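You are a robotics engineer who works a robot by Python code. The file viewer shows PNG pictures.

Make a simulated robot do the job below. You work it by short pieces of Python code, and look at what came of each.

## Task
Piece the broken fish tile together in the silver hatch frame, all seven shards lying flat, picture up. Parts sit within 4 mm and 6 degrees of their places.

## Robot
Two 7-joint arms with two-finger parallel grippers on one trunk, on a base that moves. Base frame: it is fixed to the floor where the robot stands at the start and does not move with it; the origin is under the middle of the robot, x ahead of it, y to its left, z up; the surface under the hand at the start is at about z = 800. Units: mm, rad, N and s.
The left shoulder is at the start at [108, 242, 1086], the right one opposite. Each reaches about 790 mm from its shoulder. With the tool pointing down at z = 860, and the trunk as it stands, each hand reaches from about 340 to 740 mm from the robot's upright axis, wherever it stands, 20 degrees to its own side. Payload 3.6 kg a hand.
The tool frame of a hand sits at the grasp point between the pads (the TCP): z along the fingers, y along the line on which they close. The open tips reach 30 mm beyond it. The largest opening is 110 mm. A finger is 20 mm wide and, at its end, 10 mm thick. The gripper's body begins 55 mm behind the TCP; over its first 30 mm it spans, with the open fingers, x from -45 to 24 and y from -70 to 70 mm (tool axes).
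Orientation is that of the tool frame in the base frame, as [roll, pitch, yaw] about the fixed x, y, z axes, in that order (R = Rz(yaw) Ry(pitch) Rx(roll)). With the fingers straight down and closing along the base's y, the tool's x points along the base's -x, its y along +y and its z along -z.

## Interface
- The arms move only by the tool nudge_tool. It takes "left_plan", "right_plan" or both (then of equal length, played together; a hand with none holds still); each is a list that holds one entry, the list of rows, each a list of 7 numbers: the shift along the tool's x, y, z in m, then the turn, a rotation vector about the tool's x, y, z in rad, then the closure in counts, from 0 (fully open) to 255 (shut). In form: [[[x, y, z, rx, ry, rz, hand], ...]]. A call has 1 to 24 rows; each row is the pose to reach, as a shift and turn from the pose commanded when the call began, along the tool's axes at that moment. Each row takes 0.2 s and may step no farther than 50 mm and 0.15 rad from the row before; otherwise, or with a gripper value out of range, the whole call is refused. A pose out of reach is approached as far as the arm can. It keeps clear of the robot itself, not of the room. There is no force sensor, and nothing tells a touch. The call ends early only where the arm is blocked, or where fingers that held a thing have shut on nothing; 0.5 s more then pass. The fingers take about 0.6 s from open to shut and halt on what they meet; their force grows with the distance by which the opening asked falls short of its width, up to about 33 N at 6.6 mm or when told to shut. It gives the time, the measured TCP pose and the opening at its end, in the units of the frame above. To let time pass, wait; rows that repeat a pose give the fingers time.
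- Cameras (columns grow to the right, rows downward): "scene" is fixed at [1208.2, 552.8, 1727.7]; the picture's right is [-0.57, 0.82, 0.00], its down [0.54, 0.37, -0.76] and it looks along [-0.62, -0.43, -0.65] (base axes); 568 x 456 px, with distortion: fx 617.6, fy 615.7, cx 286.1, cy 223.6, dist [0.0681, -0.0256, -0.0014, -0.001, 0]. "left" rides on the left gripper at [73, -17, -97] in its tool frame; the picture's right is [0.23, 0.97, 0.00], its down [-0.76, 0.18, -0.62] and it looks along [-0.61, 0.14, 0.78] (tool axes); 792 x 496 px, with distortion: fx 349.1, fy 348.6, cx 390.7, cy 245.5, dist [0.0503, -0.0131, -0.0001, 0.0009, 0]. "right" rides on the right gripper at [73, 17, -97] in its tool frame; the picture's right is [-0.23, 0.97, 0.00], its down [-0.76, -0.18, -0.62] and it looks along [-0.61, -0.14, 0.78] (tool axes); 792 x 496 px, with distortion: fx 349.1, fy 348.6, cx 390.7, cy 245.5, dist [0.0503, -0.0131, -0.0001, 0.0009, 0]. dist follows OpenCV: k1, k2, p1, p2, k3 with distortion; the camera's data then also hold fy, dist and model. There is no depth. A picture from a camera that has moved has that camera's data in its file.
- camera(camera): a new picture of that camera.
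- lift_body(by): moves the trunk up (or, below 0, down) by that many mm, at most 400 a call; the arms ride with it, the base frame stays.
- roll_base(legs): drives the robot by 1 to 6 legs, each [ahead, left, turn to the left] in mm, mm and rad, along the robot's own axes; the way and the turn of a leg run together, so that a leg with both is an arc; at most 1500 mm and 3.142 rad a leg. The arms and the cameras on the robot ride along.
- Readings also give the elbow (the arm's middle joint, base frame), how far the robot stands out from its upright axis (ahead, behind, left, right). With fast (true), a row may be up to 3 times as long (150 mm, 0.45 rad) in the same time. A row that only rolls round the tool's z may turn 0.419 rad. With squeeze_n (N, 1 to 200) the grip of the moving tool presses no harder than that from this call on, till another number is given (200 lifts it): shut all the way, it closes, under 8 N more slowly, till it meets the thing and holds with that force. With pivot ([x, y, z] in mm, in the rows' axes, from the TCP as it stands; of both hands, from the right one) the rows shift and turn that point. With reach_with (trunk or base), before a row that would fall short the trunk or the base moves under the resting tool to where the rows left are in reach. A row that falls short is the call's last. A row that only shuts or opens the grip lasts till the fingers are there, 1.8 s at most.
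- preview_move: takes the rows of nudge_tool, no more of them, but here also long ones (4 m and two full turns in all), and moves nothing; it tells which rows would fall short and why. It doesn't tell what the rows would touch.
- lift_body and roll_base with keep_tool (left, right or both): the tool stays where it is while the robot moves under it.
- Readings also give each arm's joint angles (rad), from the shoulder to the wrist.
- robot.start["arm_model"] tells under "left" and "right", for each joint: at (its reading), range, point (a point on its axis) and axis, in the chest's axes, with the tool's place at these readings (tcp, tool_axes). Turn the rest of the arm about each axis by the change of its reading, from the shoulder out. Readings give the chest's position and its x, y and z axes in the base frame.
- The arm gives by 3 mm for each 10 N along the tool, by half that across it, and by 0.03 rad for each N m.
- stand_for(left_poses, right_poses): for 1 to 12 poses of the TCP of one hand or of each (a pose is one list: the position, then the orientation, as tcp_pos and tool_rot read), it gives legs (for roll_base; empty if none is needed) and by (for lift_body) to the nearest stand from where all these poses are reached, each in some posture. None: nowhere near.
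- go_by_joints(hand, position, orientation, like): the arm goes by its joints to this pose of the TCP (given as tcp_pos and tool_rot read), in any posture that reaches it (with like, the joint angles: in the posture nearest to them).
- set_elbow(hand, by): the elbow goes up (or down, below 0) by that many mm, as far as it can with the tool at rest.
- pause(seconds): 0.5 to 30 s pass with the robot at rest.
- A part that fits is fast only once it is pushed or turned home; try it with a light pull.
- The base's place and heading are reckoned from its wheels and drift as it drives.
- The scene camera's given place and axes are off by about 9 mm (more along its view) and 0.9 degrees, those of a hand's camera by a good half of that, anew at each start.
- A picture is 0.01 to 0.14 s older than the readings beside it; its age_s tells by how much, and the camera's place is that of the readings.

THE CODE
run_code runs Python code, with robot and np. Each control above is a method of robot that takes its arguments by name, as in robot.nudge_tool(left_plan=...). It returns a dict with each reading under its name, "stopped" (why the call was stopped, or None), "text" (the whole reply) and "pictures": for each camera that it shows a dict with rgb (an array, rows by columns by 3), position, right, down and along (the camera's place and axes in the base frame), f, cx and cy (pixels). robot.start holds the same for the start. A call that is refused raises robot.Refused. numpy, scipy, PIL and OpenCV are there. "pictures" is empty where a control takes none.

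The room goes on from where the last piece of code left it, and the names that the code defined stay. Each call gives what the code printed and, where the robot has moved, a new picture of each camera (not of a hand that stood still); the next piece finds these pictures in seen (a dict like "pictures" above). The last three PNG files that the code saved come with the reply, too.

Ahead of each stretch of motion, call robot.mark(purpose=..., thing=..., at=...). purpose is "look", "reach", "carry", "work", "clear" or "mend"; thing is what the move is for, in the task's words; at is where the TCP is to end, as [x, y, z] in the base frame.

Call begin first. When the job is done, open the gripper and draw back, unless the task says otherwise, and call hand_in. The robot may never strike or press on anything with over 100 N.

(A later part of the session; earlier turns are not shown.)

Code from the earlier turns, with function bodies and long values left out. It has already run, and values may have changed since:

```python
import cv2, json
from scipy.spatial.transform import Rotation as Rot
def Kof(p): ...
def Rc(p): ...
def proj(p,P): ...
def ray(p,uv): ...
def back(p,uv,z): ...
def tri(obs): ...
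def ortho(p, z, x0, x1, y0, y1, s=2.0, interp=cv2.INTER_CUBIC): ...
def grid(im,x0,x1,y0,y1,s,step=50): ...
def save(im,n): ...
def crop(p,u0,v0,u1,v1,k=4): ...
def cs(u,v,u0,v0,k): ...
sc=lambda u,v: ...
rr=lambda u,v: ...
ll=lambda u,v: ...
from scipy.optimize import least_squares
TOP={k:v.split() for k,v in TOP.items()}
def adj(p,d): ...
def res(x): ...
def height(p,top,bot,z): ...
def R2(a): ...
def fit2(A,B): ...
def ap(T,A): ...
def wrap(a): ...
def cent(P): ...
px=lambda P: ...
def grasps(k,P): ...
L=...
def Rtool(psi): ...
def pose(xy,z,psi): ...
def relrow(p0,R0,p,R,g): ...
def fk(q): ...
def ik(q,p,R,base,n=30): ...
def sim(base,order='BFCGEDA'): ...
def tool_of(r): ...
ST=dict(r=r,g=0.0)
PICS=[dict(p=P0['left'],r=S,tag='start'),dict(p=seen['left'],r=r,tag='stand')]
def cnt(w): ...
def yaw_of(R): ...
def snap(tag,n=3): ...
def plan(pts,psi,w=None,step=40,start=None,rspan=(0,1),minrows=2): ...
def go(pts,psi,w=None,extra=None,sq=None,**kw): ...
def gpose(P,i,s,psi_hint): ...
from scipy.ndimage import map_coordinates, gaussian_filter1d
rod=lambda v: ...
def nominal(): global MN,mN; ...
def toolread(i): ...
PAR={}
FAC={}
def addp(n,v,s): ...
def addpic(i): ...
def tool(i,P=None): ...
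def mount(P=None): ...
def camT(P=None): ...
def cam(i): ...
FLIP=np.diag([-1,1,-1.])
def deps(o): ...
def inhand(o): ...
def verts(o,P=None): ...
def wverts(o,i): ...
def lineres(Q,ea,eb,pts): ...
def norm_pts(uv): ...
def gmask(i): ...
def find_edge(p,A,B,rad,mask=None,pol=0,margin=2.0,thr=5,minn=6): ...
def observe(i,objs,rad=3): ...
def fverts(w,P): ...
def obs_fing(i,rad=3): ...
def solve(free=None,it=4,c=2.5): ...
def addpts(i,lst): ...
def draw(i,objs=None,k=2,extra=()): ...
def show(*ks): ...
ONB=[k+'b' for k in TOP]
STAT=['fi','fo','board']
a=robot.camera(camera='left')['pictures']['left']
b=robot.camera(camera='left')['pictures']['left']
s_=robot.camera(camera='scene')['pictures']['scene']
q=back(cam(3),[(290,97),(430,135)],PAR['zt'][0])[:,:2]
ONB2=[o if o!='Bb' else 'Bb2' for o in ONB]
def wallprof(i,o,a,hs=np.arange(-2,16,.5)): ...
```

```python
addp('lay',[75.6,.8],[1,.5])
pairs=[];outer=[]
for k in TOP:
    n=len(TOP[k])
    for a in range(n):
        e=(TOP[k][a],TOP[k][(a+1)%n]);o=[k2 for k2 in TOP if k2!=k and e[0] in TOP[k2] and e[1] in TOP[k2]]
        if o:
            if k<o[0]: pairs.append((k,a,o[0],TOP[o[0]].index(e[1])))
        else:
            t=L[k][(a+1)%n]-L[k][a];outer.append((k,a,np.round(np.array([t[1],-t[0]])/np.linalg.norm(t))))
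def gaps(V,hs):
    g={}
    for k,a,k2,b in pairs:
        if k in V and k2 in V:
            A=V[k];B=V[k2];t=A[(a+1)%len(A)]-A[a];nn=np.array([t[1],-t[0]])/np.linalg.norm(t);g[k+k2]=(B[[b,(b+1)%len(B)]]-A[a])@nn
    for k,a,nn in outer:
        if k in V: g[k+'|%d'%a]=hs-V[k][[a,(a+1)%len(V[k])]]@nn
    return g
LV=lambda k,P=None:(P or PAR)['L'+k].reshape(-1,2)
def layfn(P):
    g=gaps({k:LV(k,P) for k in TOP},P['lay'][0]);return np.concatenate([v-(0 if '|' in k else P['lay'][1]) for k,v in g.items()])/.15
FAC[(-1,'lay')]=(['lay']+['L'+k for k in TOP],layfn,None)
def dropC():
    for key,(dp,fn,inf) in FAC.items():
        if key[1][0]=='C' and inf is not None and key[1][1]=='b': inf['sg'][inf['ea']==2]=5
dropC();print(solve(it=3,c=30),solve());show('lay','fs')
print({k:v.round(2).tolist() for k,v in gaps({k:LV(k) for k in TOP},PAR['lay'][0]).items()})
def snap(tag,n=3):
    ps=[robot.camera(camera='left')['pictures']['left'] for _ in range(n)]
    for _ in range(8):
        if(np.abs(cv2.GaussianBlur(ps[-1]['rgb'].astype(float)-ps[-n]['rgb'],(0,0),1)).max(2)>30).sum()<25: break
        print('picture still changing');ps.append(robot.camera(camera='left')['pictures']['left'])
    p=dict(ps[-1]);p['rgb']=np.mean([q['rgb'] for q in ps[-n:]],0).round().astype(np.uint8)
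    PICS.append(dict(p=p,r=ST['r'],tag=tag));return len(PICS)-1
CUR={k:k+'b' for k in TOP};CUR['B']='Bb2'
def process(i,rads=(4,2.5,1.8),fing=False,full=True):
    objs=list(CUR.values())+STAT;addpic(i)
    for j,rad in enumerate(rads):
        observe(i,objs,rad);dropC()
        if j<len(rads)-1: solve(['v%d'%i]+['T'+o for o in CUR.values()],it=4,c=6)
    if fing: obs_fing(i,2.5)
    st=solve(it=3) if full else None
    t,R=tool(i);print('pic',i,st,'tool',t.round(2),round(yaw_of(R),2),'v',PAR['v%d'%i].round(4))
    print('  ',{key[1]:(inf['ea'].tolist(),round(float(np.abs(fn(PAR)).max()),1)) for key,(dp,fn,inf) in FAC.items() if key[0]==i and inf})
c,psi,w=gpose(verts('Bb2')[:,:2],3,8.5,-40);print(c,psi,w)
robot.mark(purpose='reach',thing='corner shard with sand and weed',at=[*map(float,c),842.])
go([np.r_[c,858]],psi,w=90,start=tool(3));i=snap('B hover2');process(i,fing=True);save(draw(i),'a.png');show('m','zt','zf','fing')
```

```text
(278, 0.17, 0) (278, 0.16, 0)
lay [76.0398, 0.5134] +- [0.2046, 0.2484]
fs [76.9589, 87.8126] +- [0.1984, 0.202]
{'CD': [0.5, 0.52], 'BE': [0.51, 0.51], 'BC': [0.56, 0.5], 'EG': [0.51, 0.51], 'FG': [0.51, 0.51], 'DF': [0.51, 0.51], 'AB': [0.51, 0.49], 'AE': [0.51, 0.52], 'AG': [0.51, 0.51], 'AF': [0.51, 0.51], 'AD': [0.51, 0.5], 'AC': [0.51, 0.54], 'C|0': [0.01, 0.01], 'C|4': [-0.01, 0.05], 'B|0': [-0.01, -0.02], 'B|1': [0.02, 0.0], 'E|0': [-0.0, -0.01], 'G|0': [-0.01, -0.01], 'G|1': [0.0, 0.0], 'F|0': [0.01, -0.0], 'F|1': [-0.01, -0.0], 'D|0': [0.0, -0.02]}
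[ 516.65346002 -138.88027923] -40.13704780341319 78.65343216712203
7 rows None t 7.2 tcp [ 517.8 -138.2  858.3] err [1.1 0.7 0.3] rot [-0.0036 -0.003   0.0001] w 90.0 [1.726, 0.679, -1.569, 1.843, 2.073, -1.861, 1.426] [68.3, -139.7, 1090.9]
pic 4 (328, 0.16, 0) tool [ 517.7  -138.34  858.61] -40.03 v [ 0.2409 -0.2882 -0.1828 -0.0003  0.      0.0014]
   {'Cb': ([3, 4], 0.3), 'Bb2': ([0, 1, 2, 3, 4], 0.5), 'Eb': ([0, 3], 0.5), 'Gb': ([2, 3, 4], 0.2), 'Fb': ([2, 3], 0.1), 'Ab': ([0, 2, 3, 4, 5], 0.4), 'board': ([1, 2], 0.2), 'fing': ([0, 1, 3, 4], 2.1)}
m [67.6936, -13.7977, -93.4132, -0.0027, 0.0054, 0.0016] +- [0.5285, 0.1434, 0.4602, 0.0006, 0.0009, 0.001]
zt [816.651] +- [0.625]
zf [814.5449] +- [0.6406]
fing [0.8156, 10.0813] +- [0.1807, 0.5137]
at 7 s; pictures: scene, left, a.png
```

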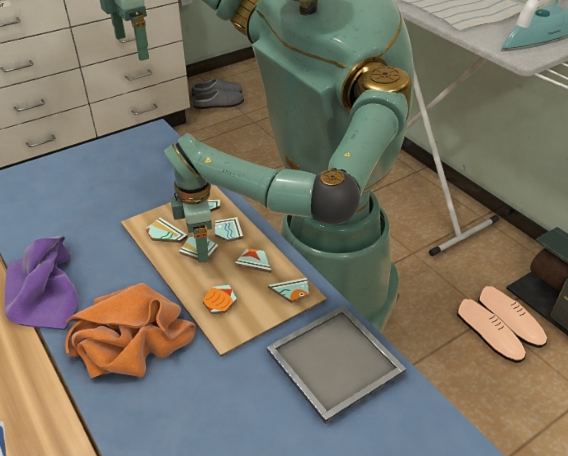

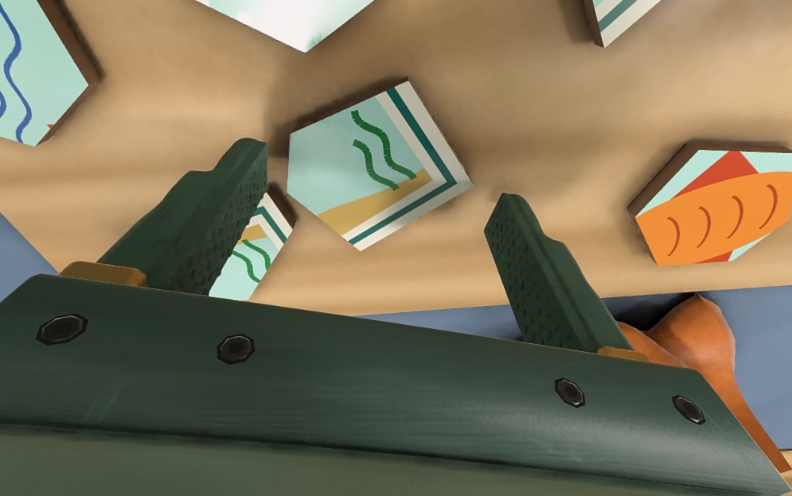

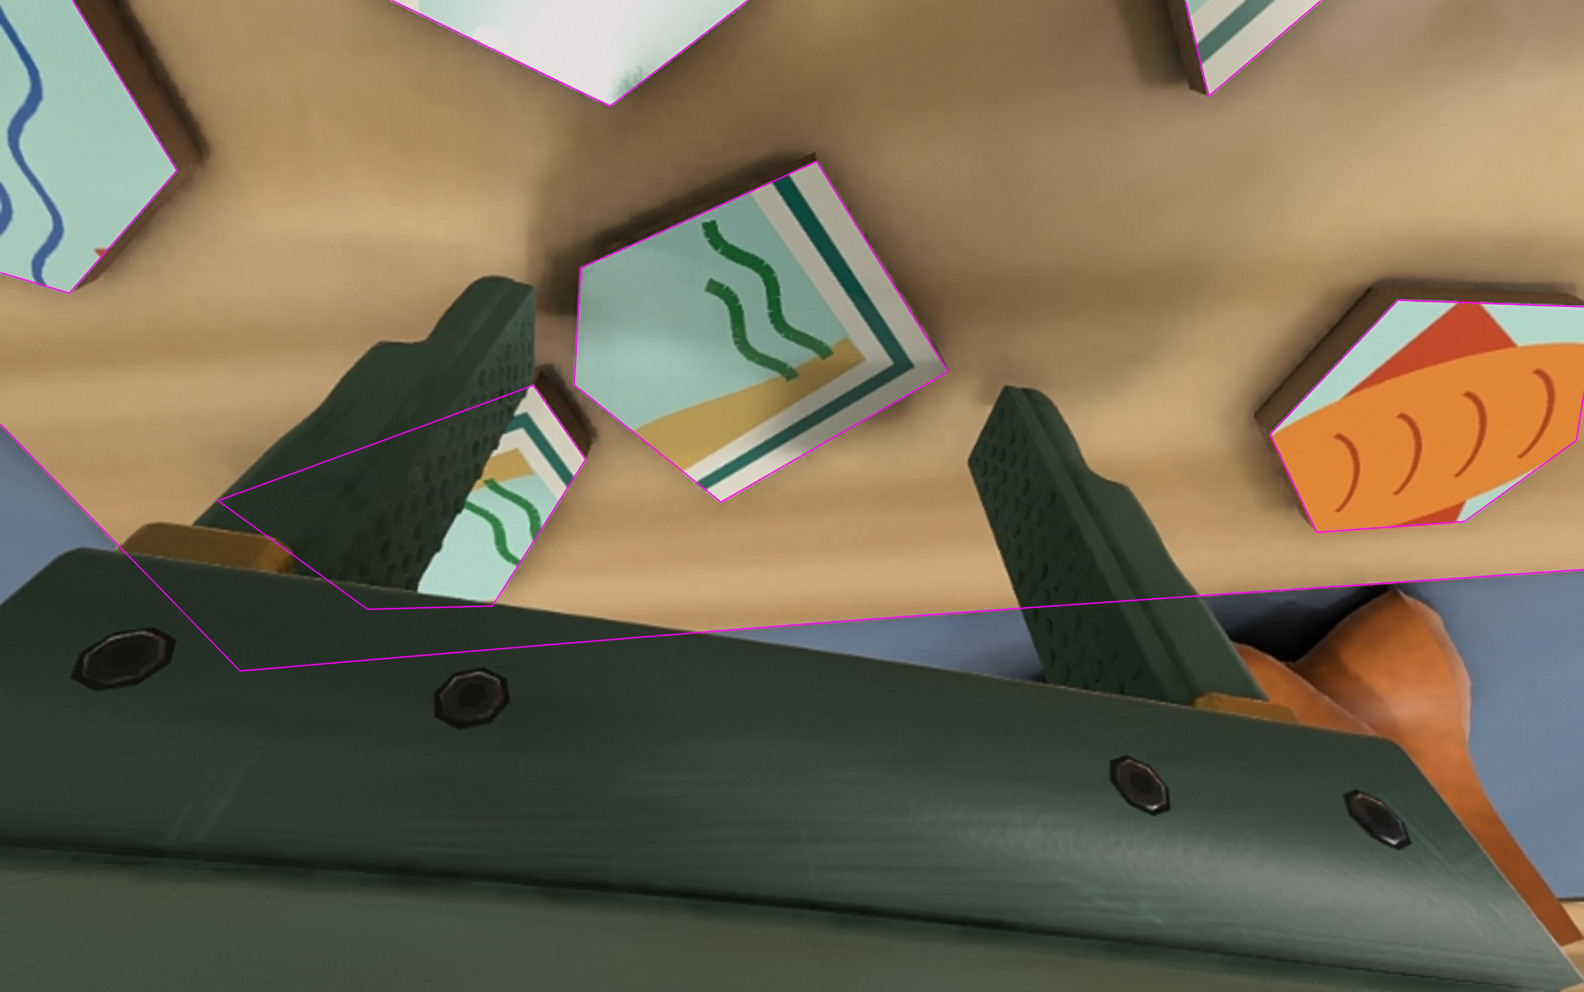

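```python
ST['cmd']=tool(4)
def run(rows,sq=None):
    pv=robot.preview_move(left_plan=[rows])['text']
    if 'every row' not in pv: raise RuntimeError(pv)
    r=robot.nudge_tool(left_plan=[rows],**({} if sq is None else dict(squeeze_n=sq)))
    t,R=ST['cmd'];ST.update(r=r,g=rows[-1][6],cmd=(t+R@np.array(rows[-1][:3])*1000,R@rod(rows[-1][3:6])))
    t,R=tool_of(r)
    print(len(rows),'rows',r['stopped'],'t',r['clock'],'tcp',t,'meas-cmd',(t-ST['cmd'][0]).round(1),Rot.from_matrix(R@ST['cmd'][1].T).as_rotvec().round(4),'w',r['left_grip_width'],r['left_joint angles'],r['chest position'][2])
    return r
def go(pts,psi,w=None,sq=None,**kw):
    r=run(plan(pts,psi,w,**kw),sq);ST['psi']=psi;return r
def grip(w,sq=None): return run([[0.]*6+[cnt(w)]],sq)
c,psi,w=gpose(verts('Bb2')[:,:2],3,8.5,-40);zg=PAR['zt'][0]+30-4.2;print(c,zg,psi)
go([np.r_[c,zg]],psi,start=tool(4),minrows=3);i=snap('B down');process(i,full=False)
t,R=tool(i)
if abs(t[2]-zg)<.9 and np.linalg.norm(t[:2]-c)<2.5 and len(FAC[(i,'Bb2')][2]['ea'])>=4:
    grip(0,12);i=snap('B grip')
    addp('TBb3',PAR['TBb2'],[5,5,.1]);CUR['B']='Bb3';process(i,fing=True);show('TBb2','TBb3','m','fing')
    save(crop(PICS[i]['p'],230,100,540,300,5),'a.png')
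```

```text
[ 516.75991902 -138.77156607] 842.4509866806571 -40.42609308016103
3 rows None t 8.2 tcp [ 517.7 -139.1  841.3] meas-cmd [ 0.9 -0.3 -1.2] [-0.0005  0.0004 -0.003 ] w 90.0 [1.686, 0.674, -1.573, 1.833, 2.026, -1.834, 1.4] 1090.8
pic 5 None tool [ 517.34 -138.55  841.25] -40.54 v [-3.631e-01  1.777e-01  3.808e-01 -1.000e-04 -3.000e-04  7.000e-04]
   {'Cb': ([3, 4], 0.3), 'Bb2': ([0, 1, 2, 3, 4], 0.9), 'Eb': ([0, 3], 0.5), 'Gb': ([3, 4], 0.2), 'Fb': ([2, 3], 0.3), 'Ab': ([0, 2, 3, 4, 5], 0.3), 'board': ([2], 0.1)}
at 8 s; pictures: scene, left
```

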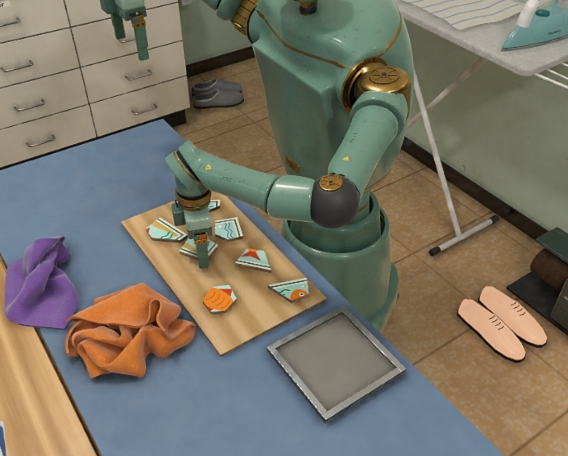

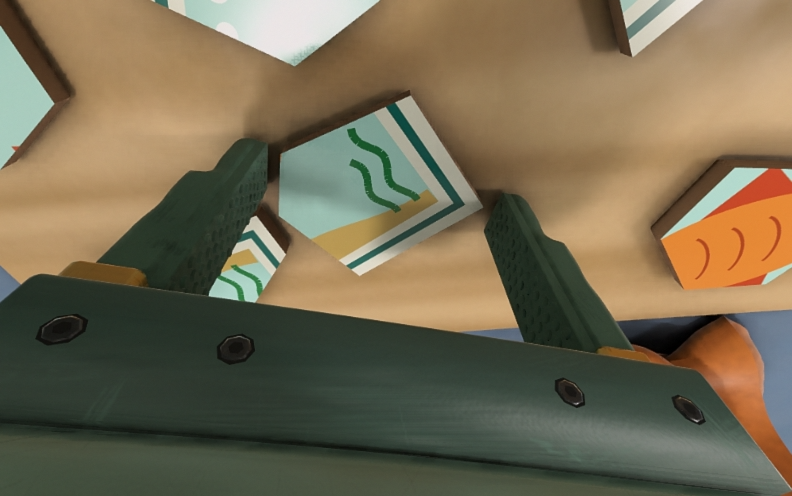

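```python
run([[0,0,-.001,0,0,0,ST['g']],[0,0,-.001,0,0,0,255]],12);i=snap('B grip')
addp('TBb3',PAR['TBb2'],[5,5,.1]);CUR['B']='Bb3';process(i);show('TBb2','TBb3','m','fing','zt')
t,R=tool(i);print(((verts('Bb3')-t)@R).round(2))
save(crop(PICS[i]['p'],230,80,540,290,5),'a.png')
```

```text
2 rows None t 9.9 tcp [ 517.9 -139.3  844.1] meas-cmd [ 1.1 -0.5  0.6] [ 0.0011  0.0004 -0.002 ] w 77.9 [1.693, 0.674, -1.573, 1.829, 2.035, -1.838, 1.4] 1090.9
pic 6 (402, 0.15, 0) tool [ 517.98 -139.09  843.68] -40.51 v [ 0.1936  0.0344 -0.161  -0.0004  0.0008  0.0003]
   {'Cb': ([3, 4], 0.2), 'Bb3': ([0, 1, 2, 4], 0.2), 'Eb': ([0, 3], 0.2), 'Gb': ([3, 4], 0.1), 'Fb': ([2, 3], 0.2), 'Ab': ([0, 2, 3, 4, 5], 0.3), 'board': ([2], 0.1)}
TBb2 [475.2089, -192.6798, 1.7162] +- [0.4873, 0.3455, 0.0027]
TBb3 [476.0209, -192.4326, 1.7144] +- [0.4949, 0.3516, 0.003]
m [67.7778, -13.7775, -93.436, -0.0025, 0.0053, 0.0016] +- [0.4544, 0.1324, 0.4544, 0.0005, 0.0008, 0.0009]
fing [0.8259, 10.0279] +- [0.1785, 0.4625]
zt [816.5518] +- [0.5531]
[[-43.17  -2.    27.04]
 [  4.18  39.49  27.12]
 [ 38.25   0.7   27.21]
 [  8.99 -39.23  27.16]
 [-17.68 -39.2   27.1 ]]
at 10 s; pictures: scene, left, a.png
```

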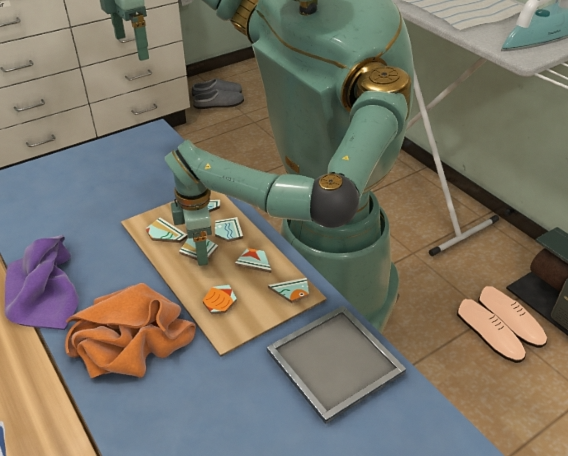

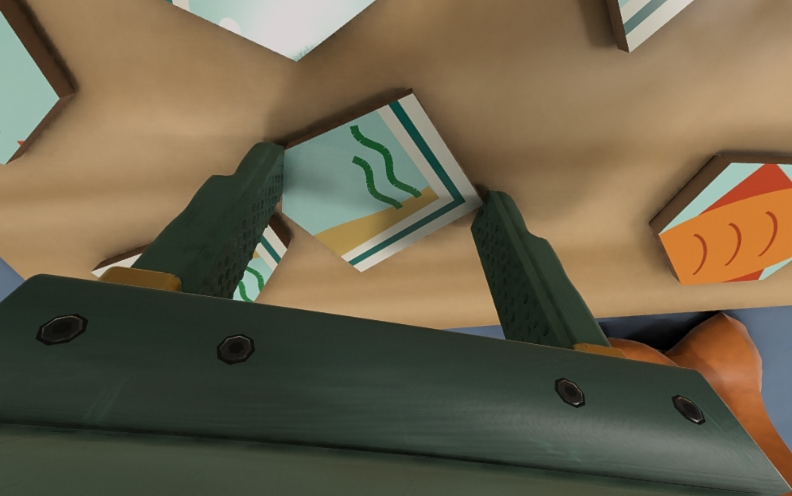

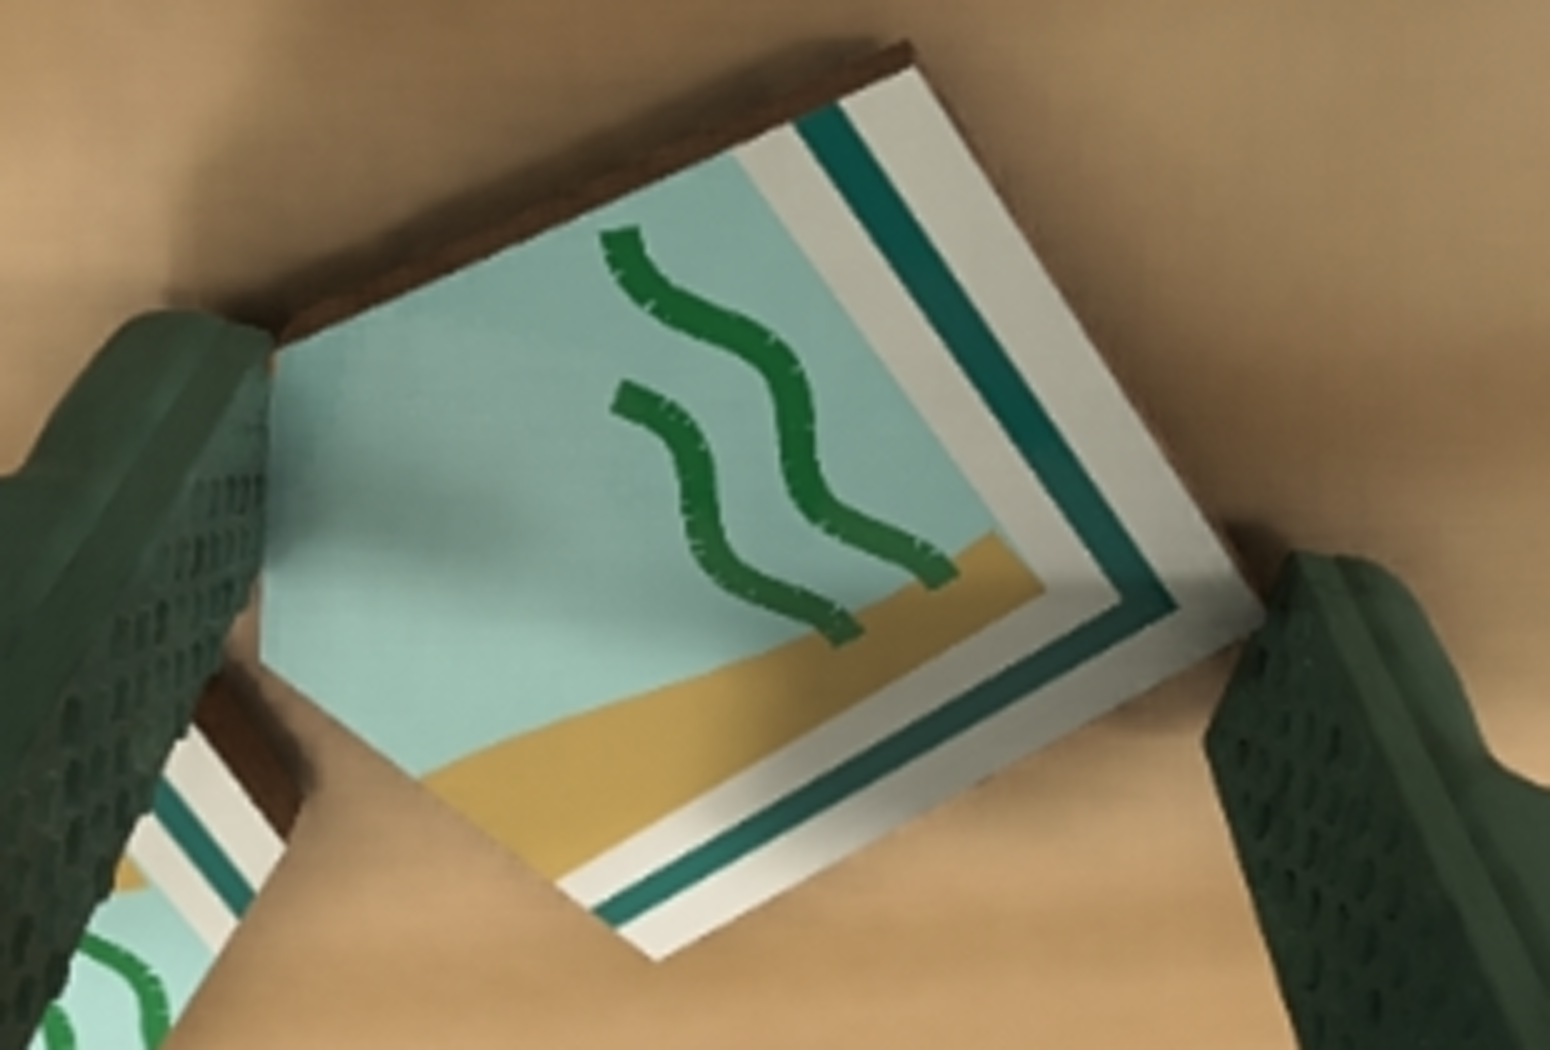

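```python
from scipy.optimize import minimize
def inv2(T): return np.r_[-R2(-T[2])@T[:2],-T[2]]
def inframe(V): return ap(inv2(PAR['TF']),V[:,:2])
def targets(rimw=.5):
    fixed={k:inframe(verts(o)) for k,o in CUR.items() if o[1] in'pw'};fr=[k for k in TOP if k not in fixed]
    def VV(x):
        V=dict(fixed)
        for j,k in enumerate(fr): c=cent(LV(k));V[k]=ap(x[3*j:3*j+3]*[1,1,.02],LV(k)-c)+c
        return V
    def f(x):
        g=gaps(VV(x),PAR['fs'][0]);return np.concatenate([np.exp(-(v+(rimw if '|' in k else 0))/.6) for k,v in g.items()])
    return VV(least_squares(f,np.zeros(3*len(fr))).x)
def pg(V,k=''): print({n:v.round(1).tolist() for n,v in gaps(V,PAR['fs'][0]).items() if k in n})
TG=targets();pg(TG)
NS={'n':10}
def newhand(k,i,V=None,sz=.4,st=.01):
    # in-hand state from the shard's present place in the tool frame
    if V is None:
        V=verts(CUR[k])
        if not inhand(CUR[k]): t,R=tool(i);V=(V-t)@R
    X=V@FLIP;NS['n']+=1;o=k+'h%d'%NS['n'];c=cent(X[:,:2]);a=np.linalg.lstsq(np.c_[X[:,:2]-c,np.ones(len(X))],X[:,2],rcond=None)[0]
    addp('T'+o,np.r_[fit2(LV(k),X[:,:2]),a[2],a[1],-a[0]],[3,3,.06,sz,st,st]);CUR[k]=o;return o
def placepose(k,hint,Vf):
    X=verts(CUR[k])@FLIP;T=fit2(X[:,:2],ap(PAR['TF'],Vf));psi=np.degrees(T[2]);return T[:2],psi+360*np.round((hint-psi)/360),-X[:,2].mean()
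def status(k,i):
    V={q:inframe(wverts(o,i)) for q,o in CUR.items() if o[1] in'phw'};pg(V,k)
    t,R=tool(i);print('off target',(cent(V[k])-cent(TG[k])).round(2),np.degrees(fit2(TG[k],V[k])[2]).round(2),'top-rim',(wverts(CUR[k],i)[:,2]-PAR['zf'][0]).round(1),'tips-rim',round(t[2]-30-PAR['zf'][0],2))
newhand('B',6);show('T'+CUR['B'])
c,psi,dz=placepose('B',-69,TG['B']);t,R=tool(6);print(c,psi,dz)
robot.mark(purpose='carry',thing='corner shard with sand and weed',at=[*map(float,c),845.])
go([t+[0,0,42],np.r_[c,886],np.r_[c,PAR['zf'][0]+4+8+dz]],psi,start=tool(6),step=36,rspan=(.15,.85))
i=snap('B over');newhand('B',i,sz=1,st=.05);process(i);show('T'+CUR['B'],'TF','fs','zf','zt','m');status('B',i);save(draw(i),'a.png')
```

```text
{'CD': [0.9, 0.9], 'BE': [1.0, 1.0], 'BC': [1.0, 1.0], 'EG': [0.9, 0.9], 'FG': [1.0, 1.0], 'DF': [1.0, 1.1], 'AB': [1.1, 1.0], 'AE': [0.9, 1.0], 'AG': [0.9, 1.0], 'AF': [1.0, 0.9], 'AD': [0.9, 1.0], 'AC': [1.0, 1.0], 'C|0': [0.3, 0.3], 'C|4': [0.7, 0.7], 'B|0': [0.3, 0.4], 'B|1': [0.4, 0.4], 'E|0': [0.3, 0.3], 'G|0': [0.6, 0.6], 'G|1': [0.3, 0.3], 'F|0': [0.4, 0.4], 'F|1': [0.4, 0.4], 'D|0': [0.3, 0.3]}
TBh11 [2.8046, -67.8024, 2.4215, -27.1242, 0.0003, -0.0021] +- [0.0]
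[656.1768094  266.14089807] -69.67125225542986 27.12548473544437
21 rows None t 14.5 tcp [657.6 266.4 854.5] meas-cmd [ 3.3 -0.3  1.4] [ 0.0007 -0.     -0.0031] w 77.8 [1.506, 1.326, -1.299, 1.255, 2.089, -1.834, -0.353] 1090.8
pic 7 (424, 0.16, 0) tool [656.25 267.3  854.31] -69.82 v [-3.615e-01  1.765e-01 -1.562e-01  2.000e-04  0.000e+00 -2.000e-04]
   {'Bh12': ([0, 1, 2, 4], 0.2), 'fi': ([0, 1, 3], 2.0), 'fo': ([0, 1, 3], 1.2), 'board': ([3], 0.4)}
TBh12 [2.8284, -67.7895, 2.4205, -27.0649, -0.0008, -0.0032] +- [0.4553, 0.2423, 0.0032, 0.4802, 0.0031, 0.0066]
TF [593.4013, 239.4748, 1.2049] +- [0.397, 0.4151, 0.0012]
fs [76.7177, 87.8192] +- [0.0966, 0.1039]
zf [814.5871] +- [0.4579]
zt [816.6594] +- [0.4506]
m [67.7228, -13.7232, -93.4398, -0.0025, 0.0053, 0.0023] +- [0.4238, 0.1107, 0.4181, 0.0005, 0.0008, 0.0008]
{'B|0': [1.0, 0.9], 'B|1': [-0.8, -1.0]}
off target [1.22 0.7 ] -0.17 top-rim [12.8 12.6 12.5 12.6 12.7] tips-rim 9.72
at 15 s; pictures: scene, left, a.png
```

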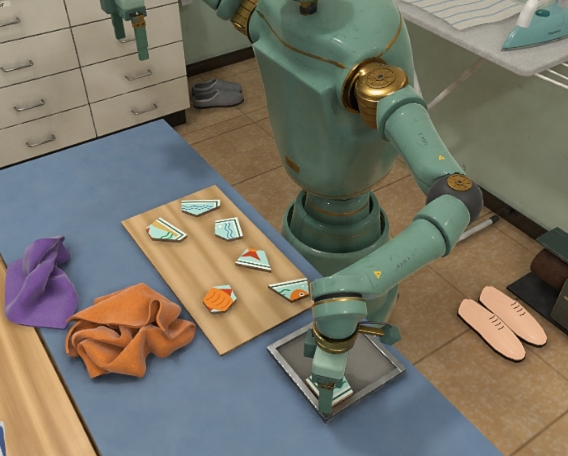

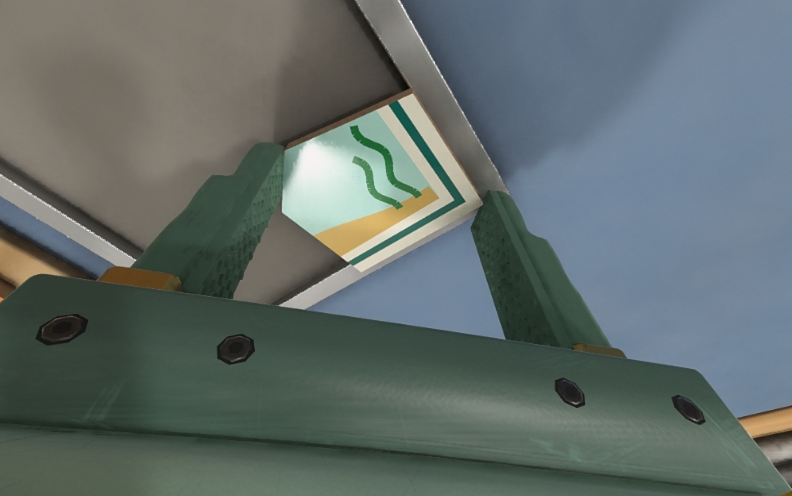

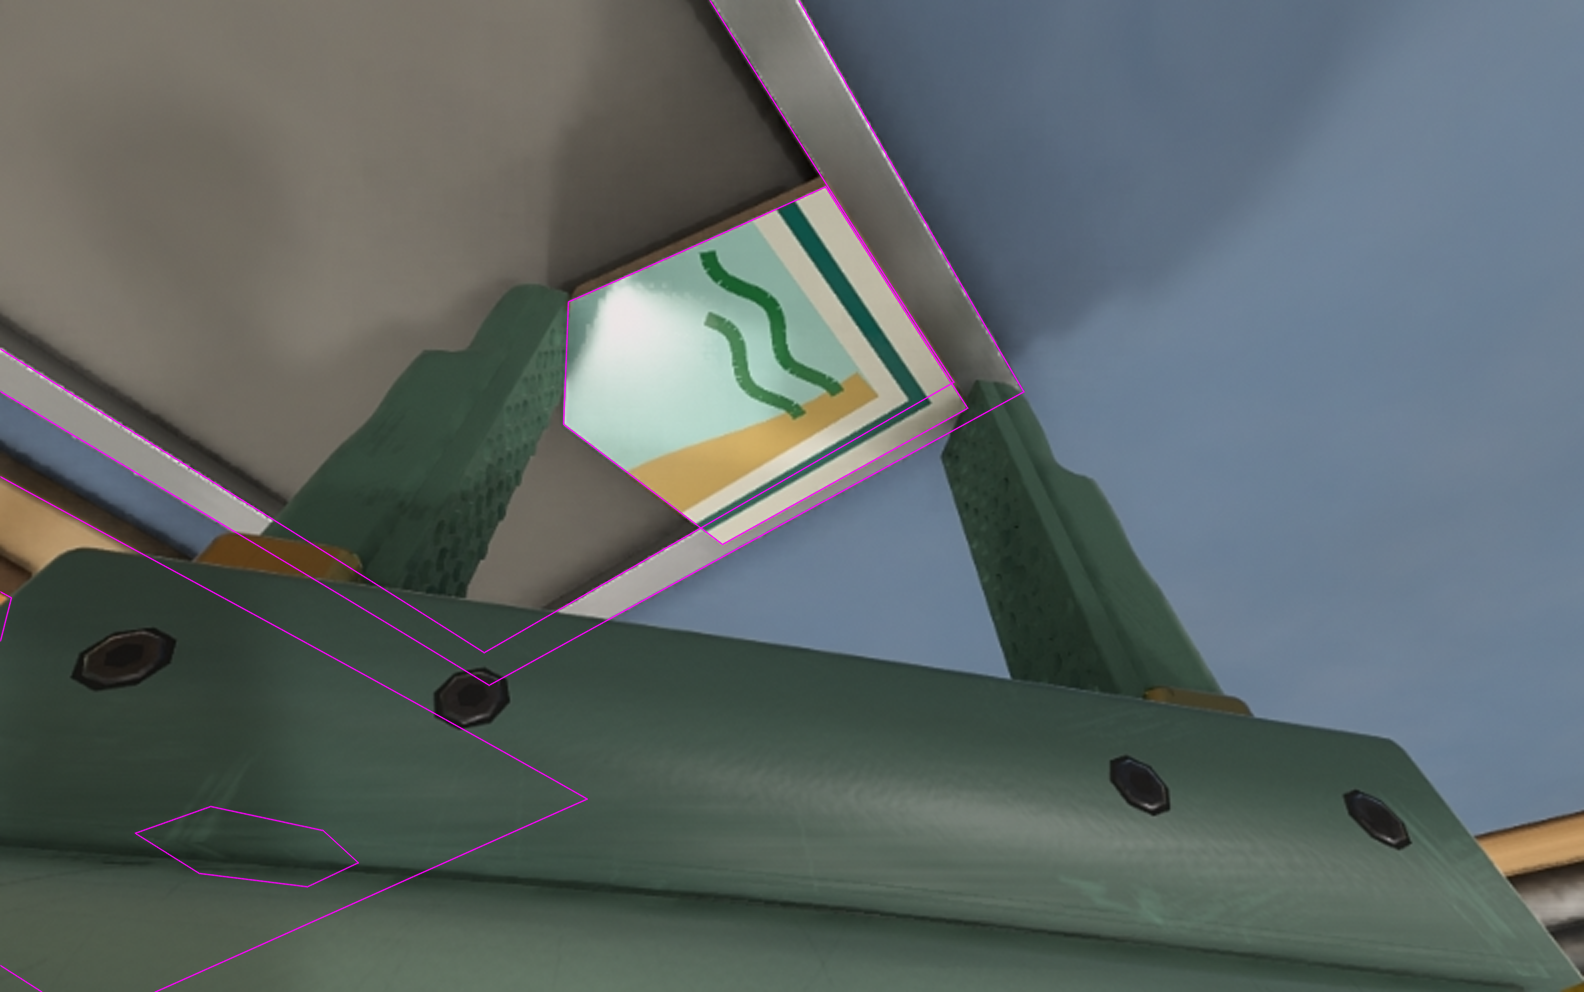

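```python
TG=targets();ST['cmd']=tool(7)
c,psi,dz=placepose('B',-69,TG['B']+[-1.0,1.0])
zf=PAR['zf'][0]
go([np.r_[c,zf+30+7],np.r_[c,zf+30+1.0]],psi,start=tool(7),minrows=3)
i=snap('B in');newhand('B',i,sz=1,st=.05);process(i);show('T'+CUR['B']);status('B',i);print((tool(i)[0]-ST['cmd'][0]).round(2))
save(crop(PICS[i]['p'],230,60,540,320,4),'a.png')
```

```text
3 rows None t 15.4 tcp [655.9 264.9 844.2] meas-cmd [ 0.8 -0.4 -1.4] [-0.0004 -0.0018  0.0001] w 77.8 [1.485, 1.328, -1.304, 1.267, 2.075, -1.801, -0.356] 1090.8
pic 8 (444, 0.14, 0) tool [654.71 264.9  845.36] -69.68 v [-1.659e-01 -2.389e-01  5.112e-01 -0.000e+00  2.000e-04 -1.000e-04]
   {'Bh13': ([0, 1, 2, 4], 0.2), 'fi': ([0, 1, 3], 1.4), 'fo': ([0, 1, 3], 1.3)}
TBh13 [2.8406, -67.8021, 2.4201, -27.0903, -0.0015, -0.0028] +- [0.4437, 0.2409, 0.0031, 0.4565, 0.0031, 0.0067]
{'B|0': [1.6, 1.6], 'B|1': [2.2, 2.1]}
off target [-1.78  1.3 ] -0.05 top-rim [4.  3.8 3.8 3.9 4. ] tips-rim 1.0
[-0.44 -0.43 -0.23]
at 15 s; pictures: scene, left, a.png
```

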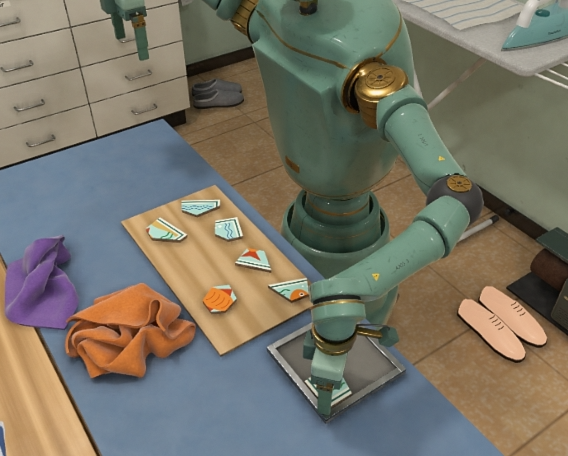

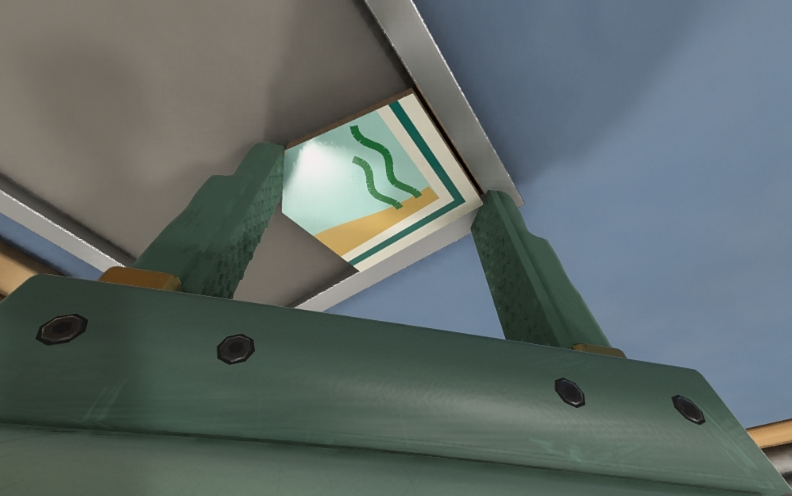

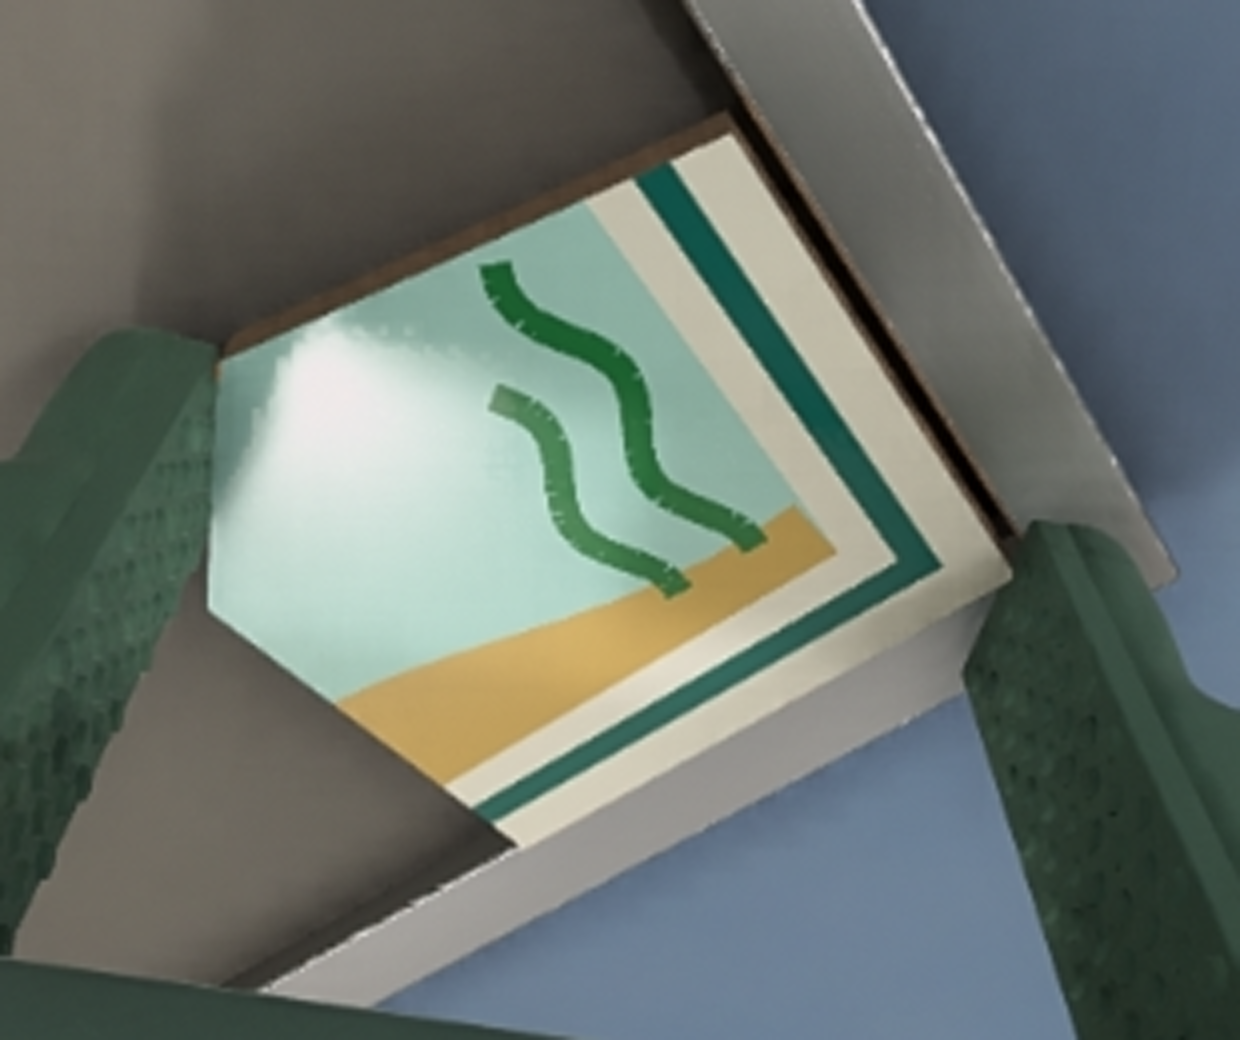

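```python
def shift(i,du,dv,dz,dpsi=0,g=None):
    t,R=tool(i);d=np.r_[R2(PAR['TF'][2])@[du,dv],dz]
    return [float(v) for v in np.r_[R.T@d/1000,R.T@[0,0,np.radians(dpsi)],ST['g'] if g is None else g]]
ST['cmd']=tool(8)
run([shift(8,1.7,-1.2,-.4)])
i=snap('B snug');newhand('B',i,sz=1,st=.05);process(i);show('T'+CUR['B']);status('B',i);print((tool(i)[0]-ST['cmd'][0]).round(2))
save(crop(PICS[i]['p'],230,60,540,320,4),'a.png')
```

```text
1 rows None t 16.1 tcp [656.6 266.1 845.1] meas-cmd [0.2 0.  0.1] [-0.0006 -0.0018  0.0005] w 77.8 [1.485, 1.323, -1.3, 1.253, 2.073, -1.801, -0.365] 1090.1
pic 9 (464, 0.15, 0) tool [655.87 266.57 845.35] -69.68 v [-5.870e-02 -2.218e-01 -6.480e-02  3.000e-04 -3.000e-04 -2.000e-04]
   {'Bh14': ([0, 1, 2, 4], 0.1), 'fi': ([0, 1, 3], 1.9), 'fo': ([0, 1, 3], 1.1)}
TBh14 [2.9028, -67.8195, 2.4201, -27.1379, -0.0004, -0.0032] +- [0.4363, 0.2396, 0.0031, 0.4394, 0.0031, 0.0068]
{'B|0': [1.1, 1.0], 'B|1': [0.3, 0.2]}
off target [0.09 0.75] -0.06 top-rim [4.  3.9 3.7 3.8 3.9] tips-rim 1.0
[-0.57  0.51  0.39]
at 16 s; pictures: scene, a.png
```

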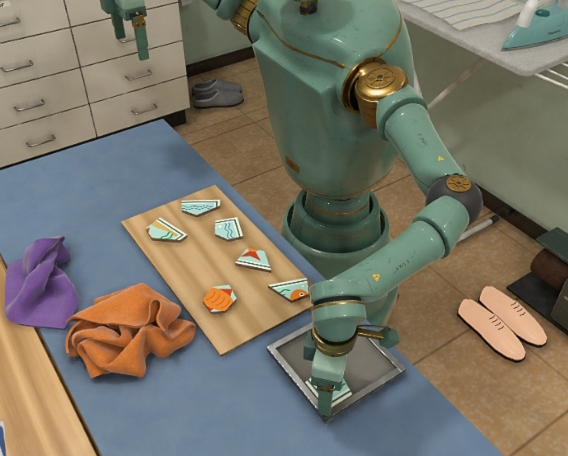

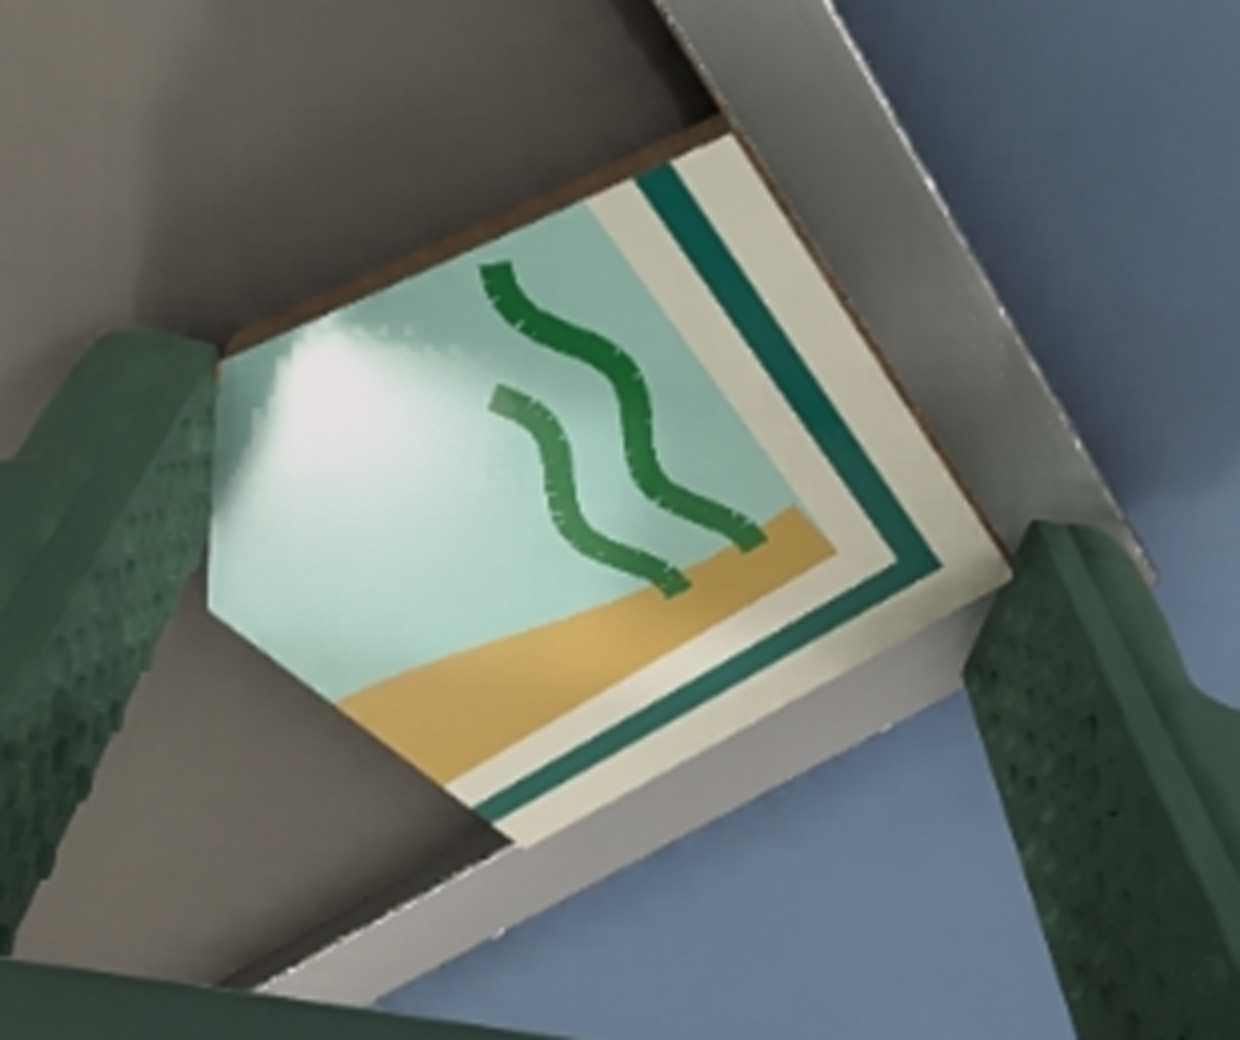

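```python
def newplaced(k,i,rads=(4,2.5,1.8)):
    V=wverts(CUR[k],i);NS['n']+=1;o=k+'p%d'%NS['n'];addp('T'+o,fit2(LV(k),V[:,:2]),[4,4,.07]);CUR[k]=o
ST['cmd']=tool(9);row=shift(9,0,-.9,-.5)
run([row,row,row[:6]+[cnt(85)]])
i=snap('B free');addpic(i);addp('zp',PAR['zf']+2.5,1);newplaced('B',i);process(i,fing=True);show('zp','zf','zt');status('B',i);print((tool(i)[0]-ST['cmd'][0]).round(2))
save(crop(PICS[i]['p'],230,60,540,320,4),'a.png')
for k in 'FCGEDA': grasps(k,LV(k))
```

```text
3 rows None t 16.8 tcp [657.5 264.8 846.3] meas-cmd [ 0.8 -1.5  1.4] [ 0.0002 -0.0008  0.0066] w 85.1 [1.487, 1.319, -1.302, 1.251, 2.072, -1.801, -0.356] 1090.1
pic 10 (492, 0.15, 0) tool [657.   265.59 845.34] -69.32 v [ 6.140e-02  2.518e-01 -2.361e-01  4.000e-04 -2.000e-04  4.000e-04]
   {'Bp15': ([0, 1, 2, 4], 0.2), 'fi': ([0, 1, 3], 2.3), 'fo': ([0, 1, 3], 1.1), 'fing': ([0, 1, 3, 4], 1.5)}
zp [817.6682] +- [0.3873]
zf [814.007] +- [0.354]
zt [816.1324] +- [0.3532]
{'B|0': [0.7, 0.6], 'B|1': [0.4, 0.3]}
off target [-0.01  0.39] -0.15 top-rim [3.7 3.7 3.7 3.7 3.7] tips-rim 1.34
[ 0.29 -0.66  0.49]
   F edge t TL len 64 vs hl2 w 57.5 s 21.2 com_s 32.3 adj(+s,-s) [10. 45.] dir -90
   F edge TL l2 len 50 vs ht w 66.4 s 33.8 com_s 25.9 adj(+s,-s) [45.  4.] dir 0
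   F edge l2 hl2 len 43 vs t w 60.3 s 54.1 com_s 26.9 adj(+s,-s) [76. 10.] dir 80
   F edge hl2 ht len 34 vs TL w 70.8 s 10.4 com_s 14.4 adj(+s,-s) [45. 45.] dir 135
   F edge ht t len 34 vs l2 w 67.4 s -11.0 com_s 10.5 adj(+s,-s) [ 4. 76.] dir -176
   C edge BL b len 89 vs hl1 w 56.1 s 50.9 com_s 47.3 adj(+s,-s) [20. 34.] dir 90
   C edge b hb len 45 vs BL w 88.0 s 10.5 com_s 27.2 adj(+s,-s) [ 7. 83.] dir -173
   C edge hb hl1 len 35 vs BL w 70.2 s 63.1 com_s 26.4 adj(+s,-s) [70. 20.] dir -110
   C edge hl1 l1 len 62 vs b w 67.6 s 0.4 com_s 21.9 adj(+s,-s) [34. 63.] dir -56
   C edge l1 BL len 21 vs b w 88.6 s 21.4 com_s -1.0 adj(+s,-s) [90.  7.] dir -0
   G edge r2 TR len 22 vs t w 87.8 s 21.8 com_s 1.1 adj(+s,-s) [90.  4.] dir -180
   G edge TR t len 88 vs hr2 w 53.1 s 50.7 com_s 46.1 adj(+s,-s) [29. 32.] dir -90
   G edge t ht len 34 vs TR w 87.6 s 6.6 com_s 23.8 adj(+s,-s) [ 4. 86.] dir 4
   G edge ht hr2 len 40 vs TR w 71.1 s 57.9 com_s 27.8 adj(+s,-s) [61. 29.] dir 61
   G edge hr2 r2 len 60 vs t w 64.7 s -3.7 com_s 21.0 adj(+s,-s) [32. 63.] dir 122
   E edge r1 r2 len 78 vs hr2 w 50.6 s 46.5 com_s 34.6 adj(+s,-s) [58.  3.] dir 180
   E edge r2 hr2 len 59 vs r1 w 66.2 s 40.8 com_s 41.2 adj(+s,-s) [44. 58.] dir -58
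   E edge hr2 hr1 len 36 vs r2 w 52.1 s -28.7 com_s 13.3 adj(+s,-s) [ 3. 61.] dir 3
   E edge hr1 r1 len 50 vs r2 w 75.9 s 33.1 com_s 21.2 adj(+s,-s) [77. 44.] dir 77
   D edge l2 l1 len 80 vs hl1 w 50.9 s 45.2 com_s 35.1 adj(+s,-s) [56. 13.] dir -0
   D edge l1 hl1 len 62 vs l2 w 66.0 s 45.0 com_s 42.4 adj(+s,-s) [44. 56.] dir 124
   D edge hl1 hl2 len 38 vs l1 w 57.3 s -22.6 com_s 16.5 adj(+s,-s) [13. 68.] dir -167
   D edge hl2 l2 len 43 vs l1 w 78.6 s 29.0 com_s 16.4 adj(+s,-s) [80. 44.] dir -100
   A edge hb hr1 len 26 vs ht w 65.8 s 36.0 com_s 16.7 adj(+s,-s) [71.  4.] dir 131
   A edge hr1 hr2 len 37 vs hl2 w 58.4 s 34.9 com_s 19.7 adj(+s,-s) [48. 10.] dir -177
   A edge hr2 ht len 40 vs hl1 w 61.1 s 22.7 com_s 14.7 adj(+s,-s) [48.  9.] dir -119
   A edge ht hl2 len 34 vs hr1 w 65.1 s 13.9 com_s 21.3 adj(+s,-s) [ 4. 48.] dir -45
   A edge hl2 hl1 len 39 vs hr2 w 57.8 s 8.4 com_s 20.2 adj(+s,-s) [10. 48.] dir 13
   A edge hl1 hb len 34 vs ht w 63.0 s -6.8 com_s 13.1 adj(+s,-s) [ 9. 65.] dir 70
at 17 s; pictures: scene, left, a.png
```

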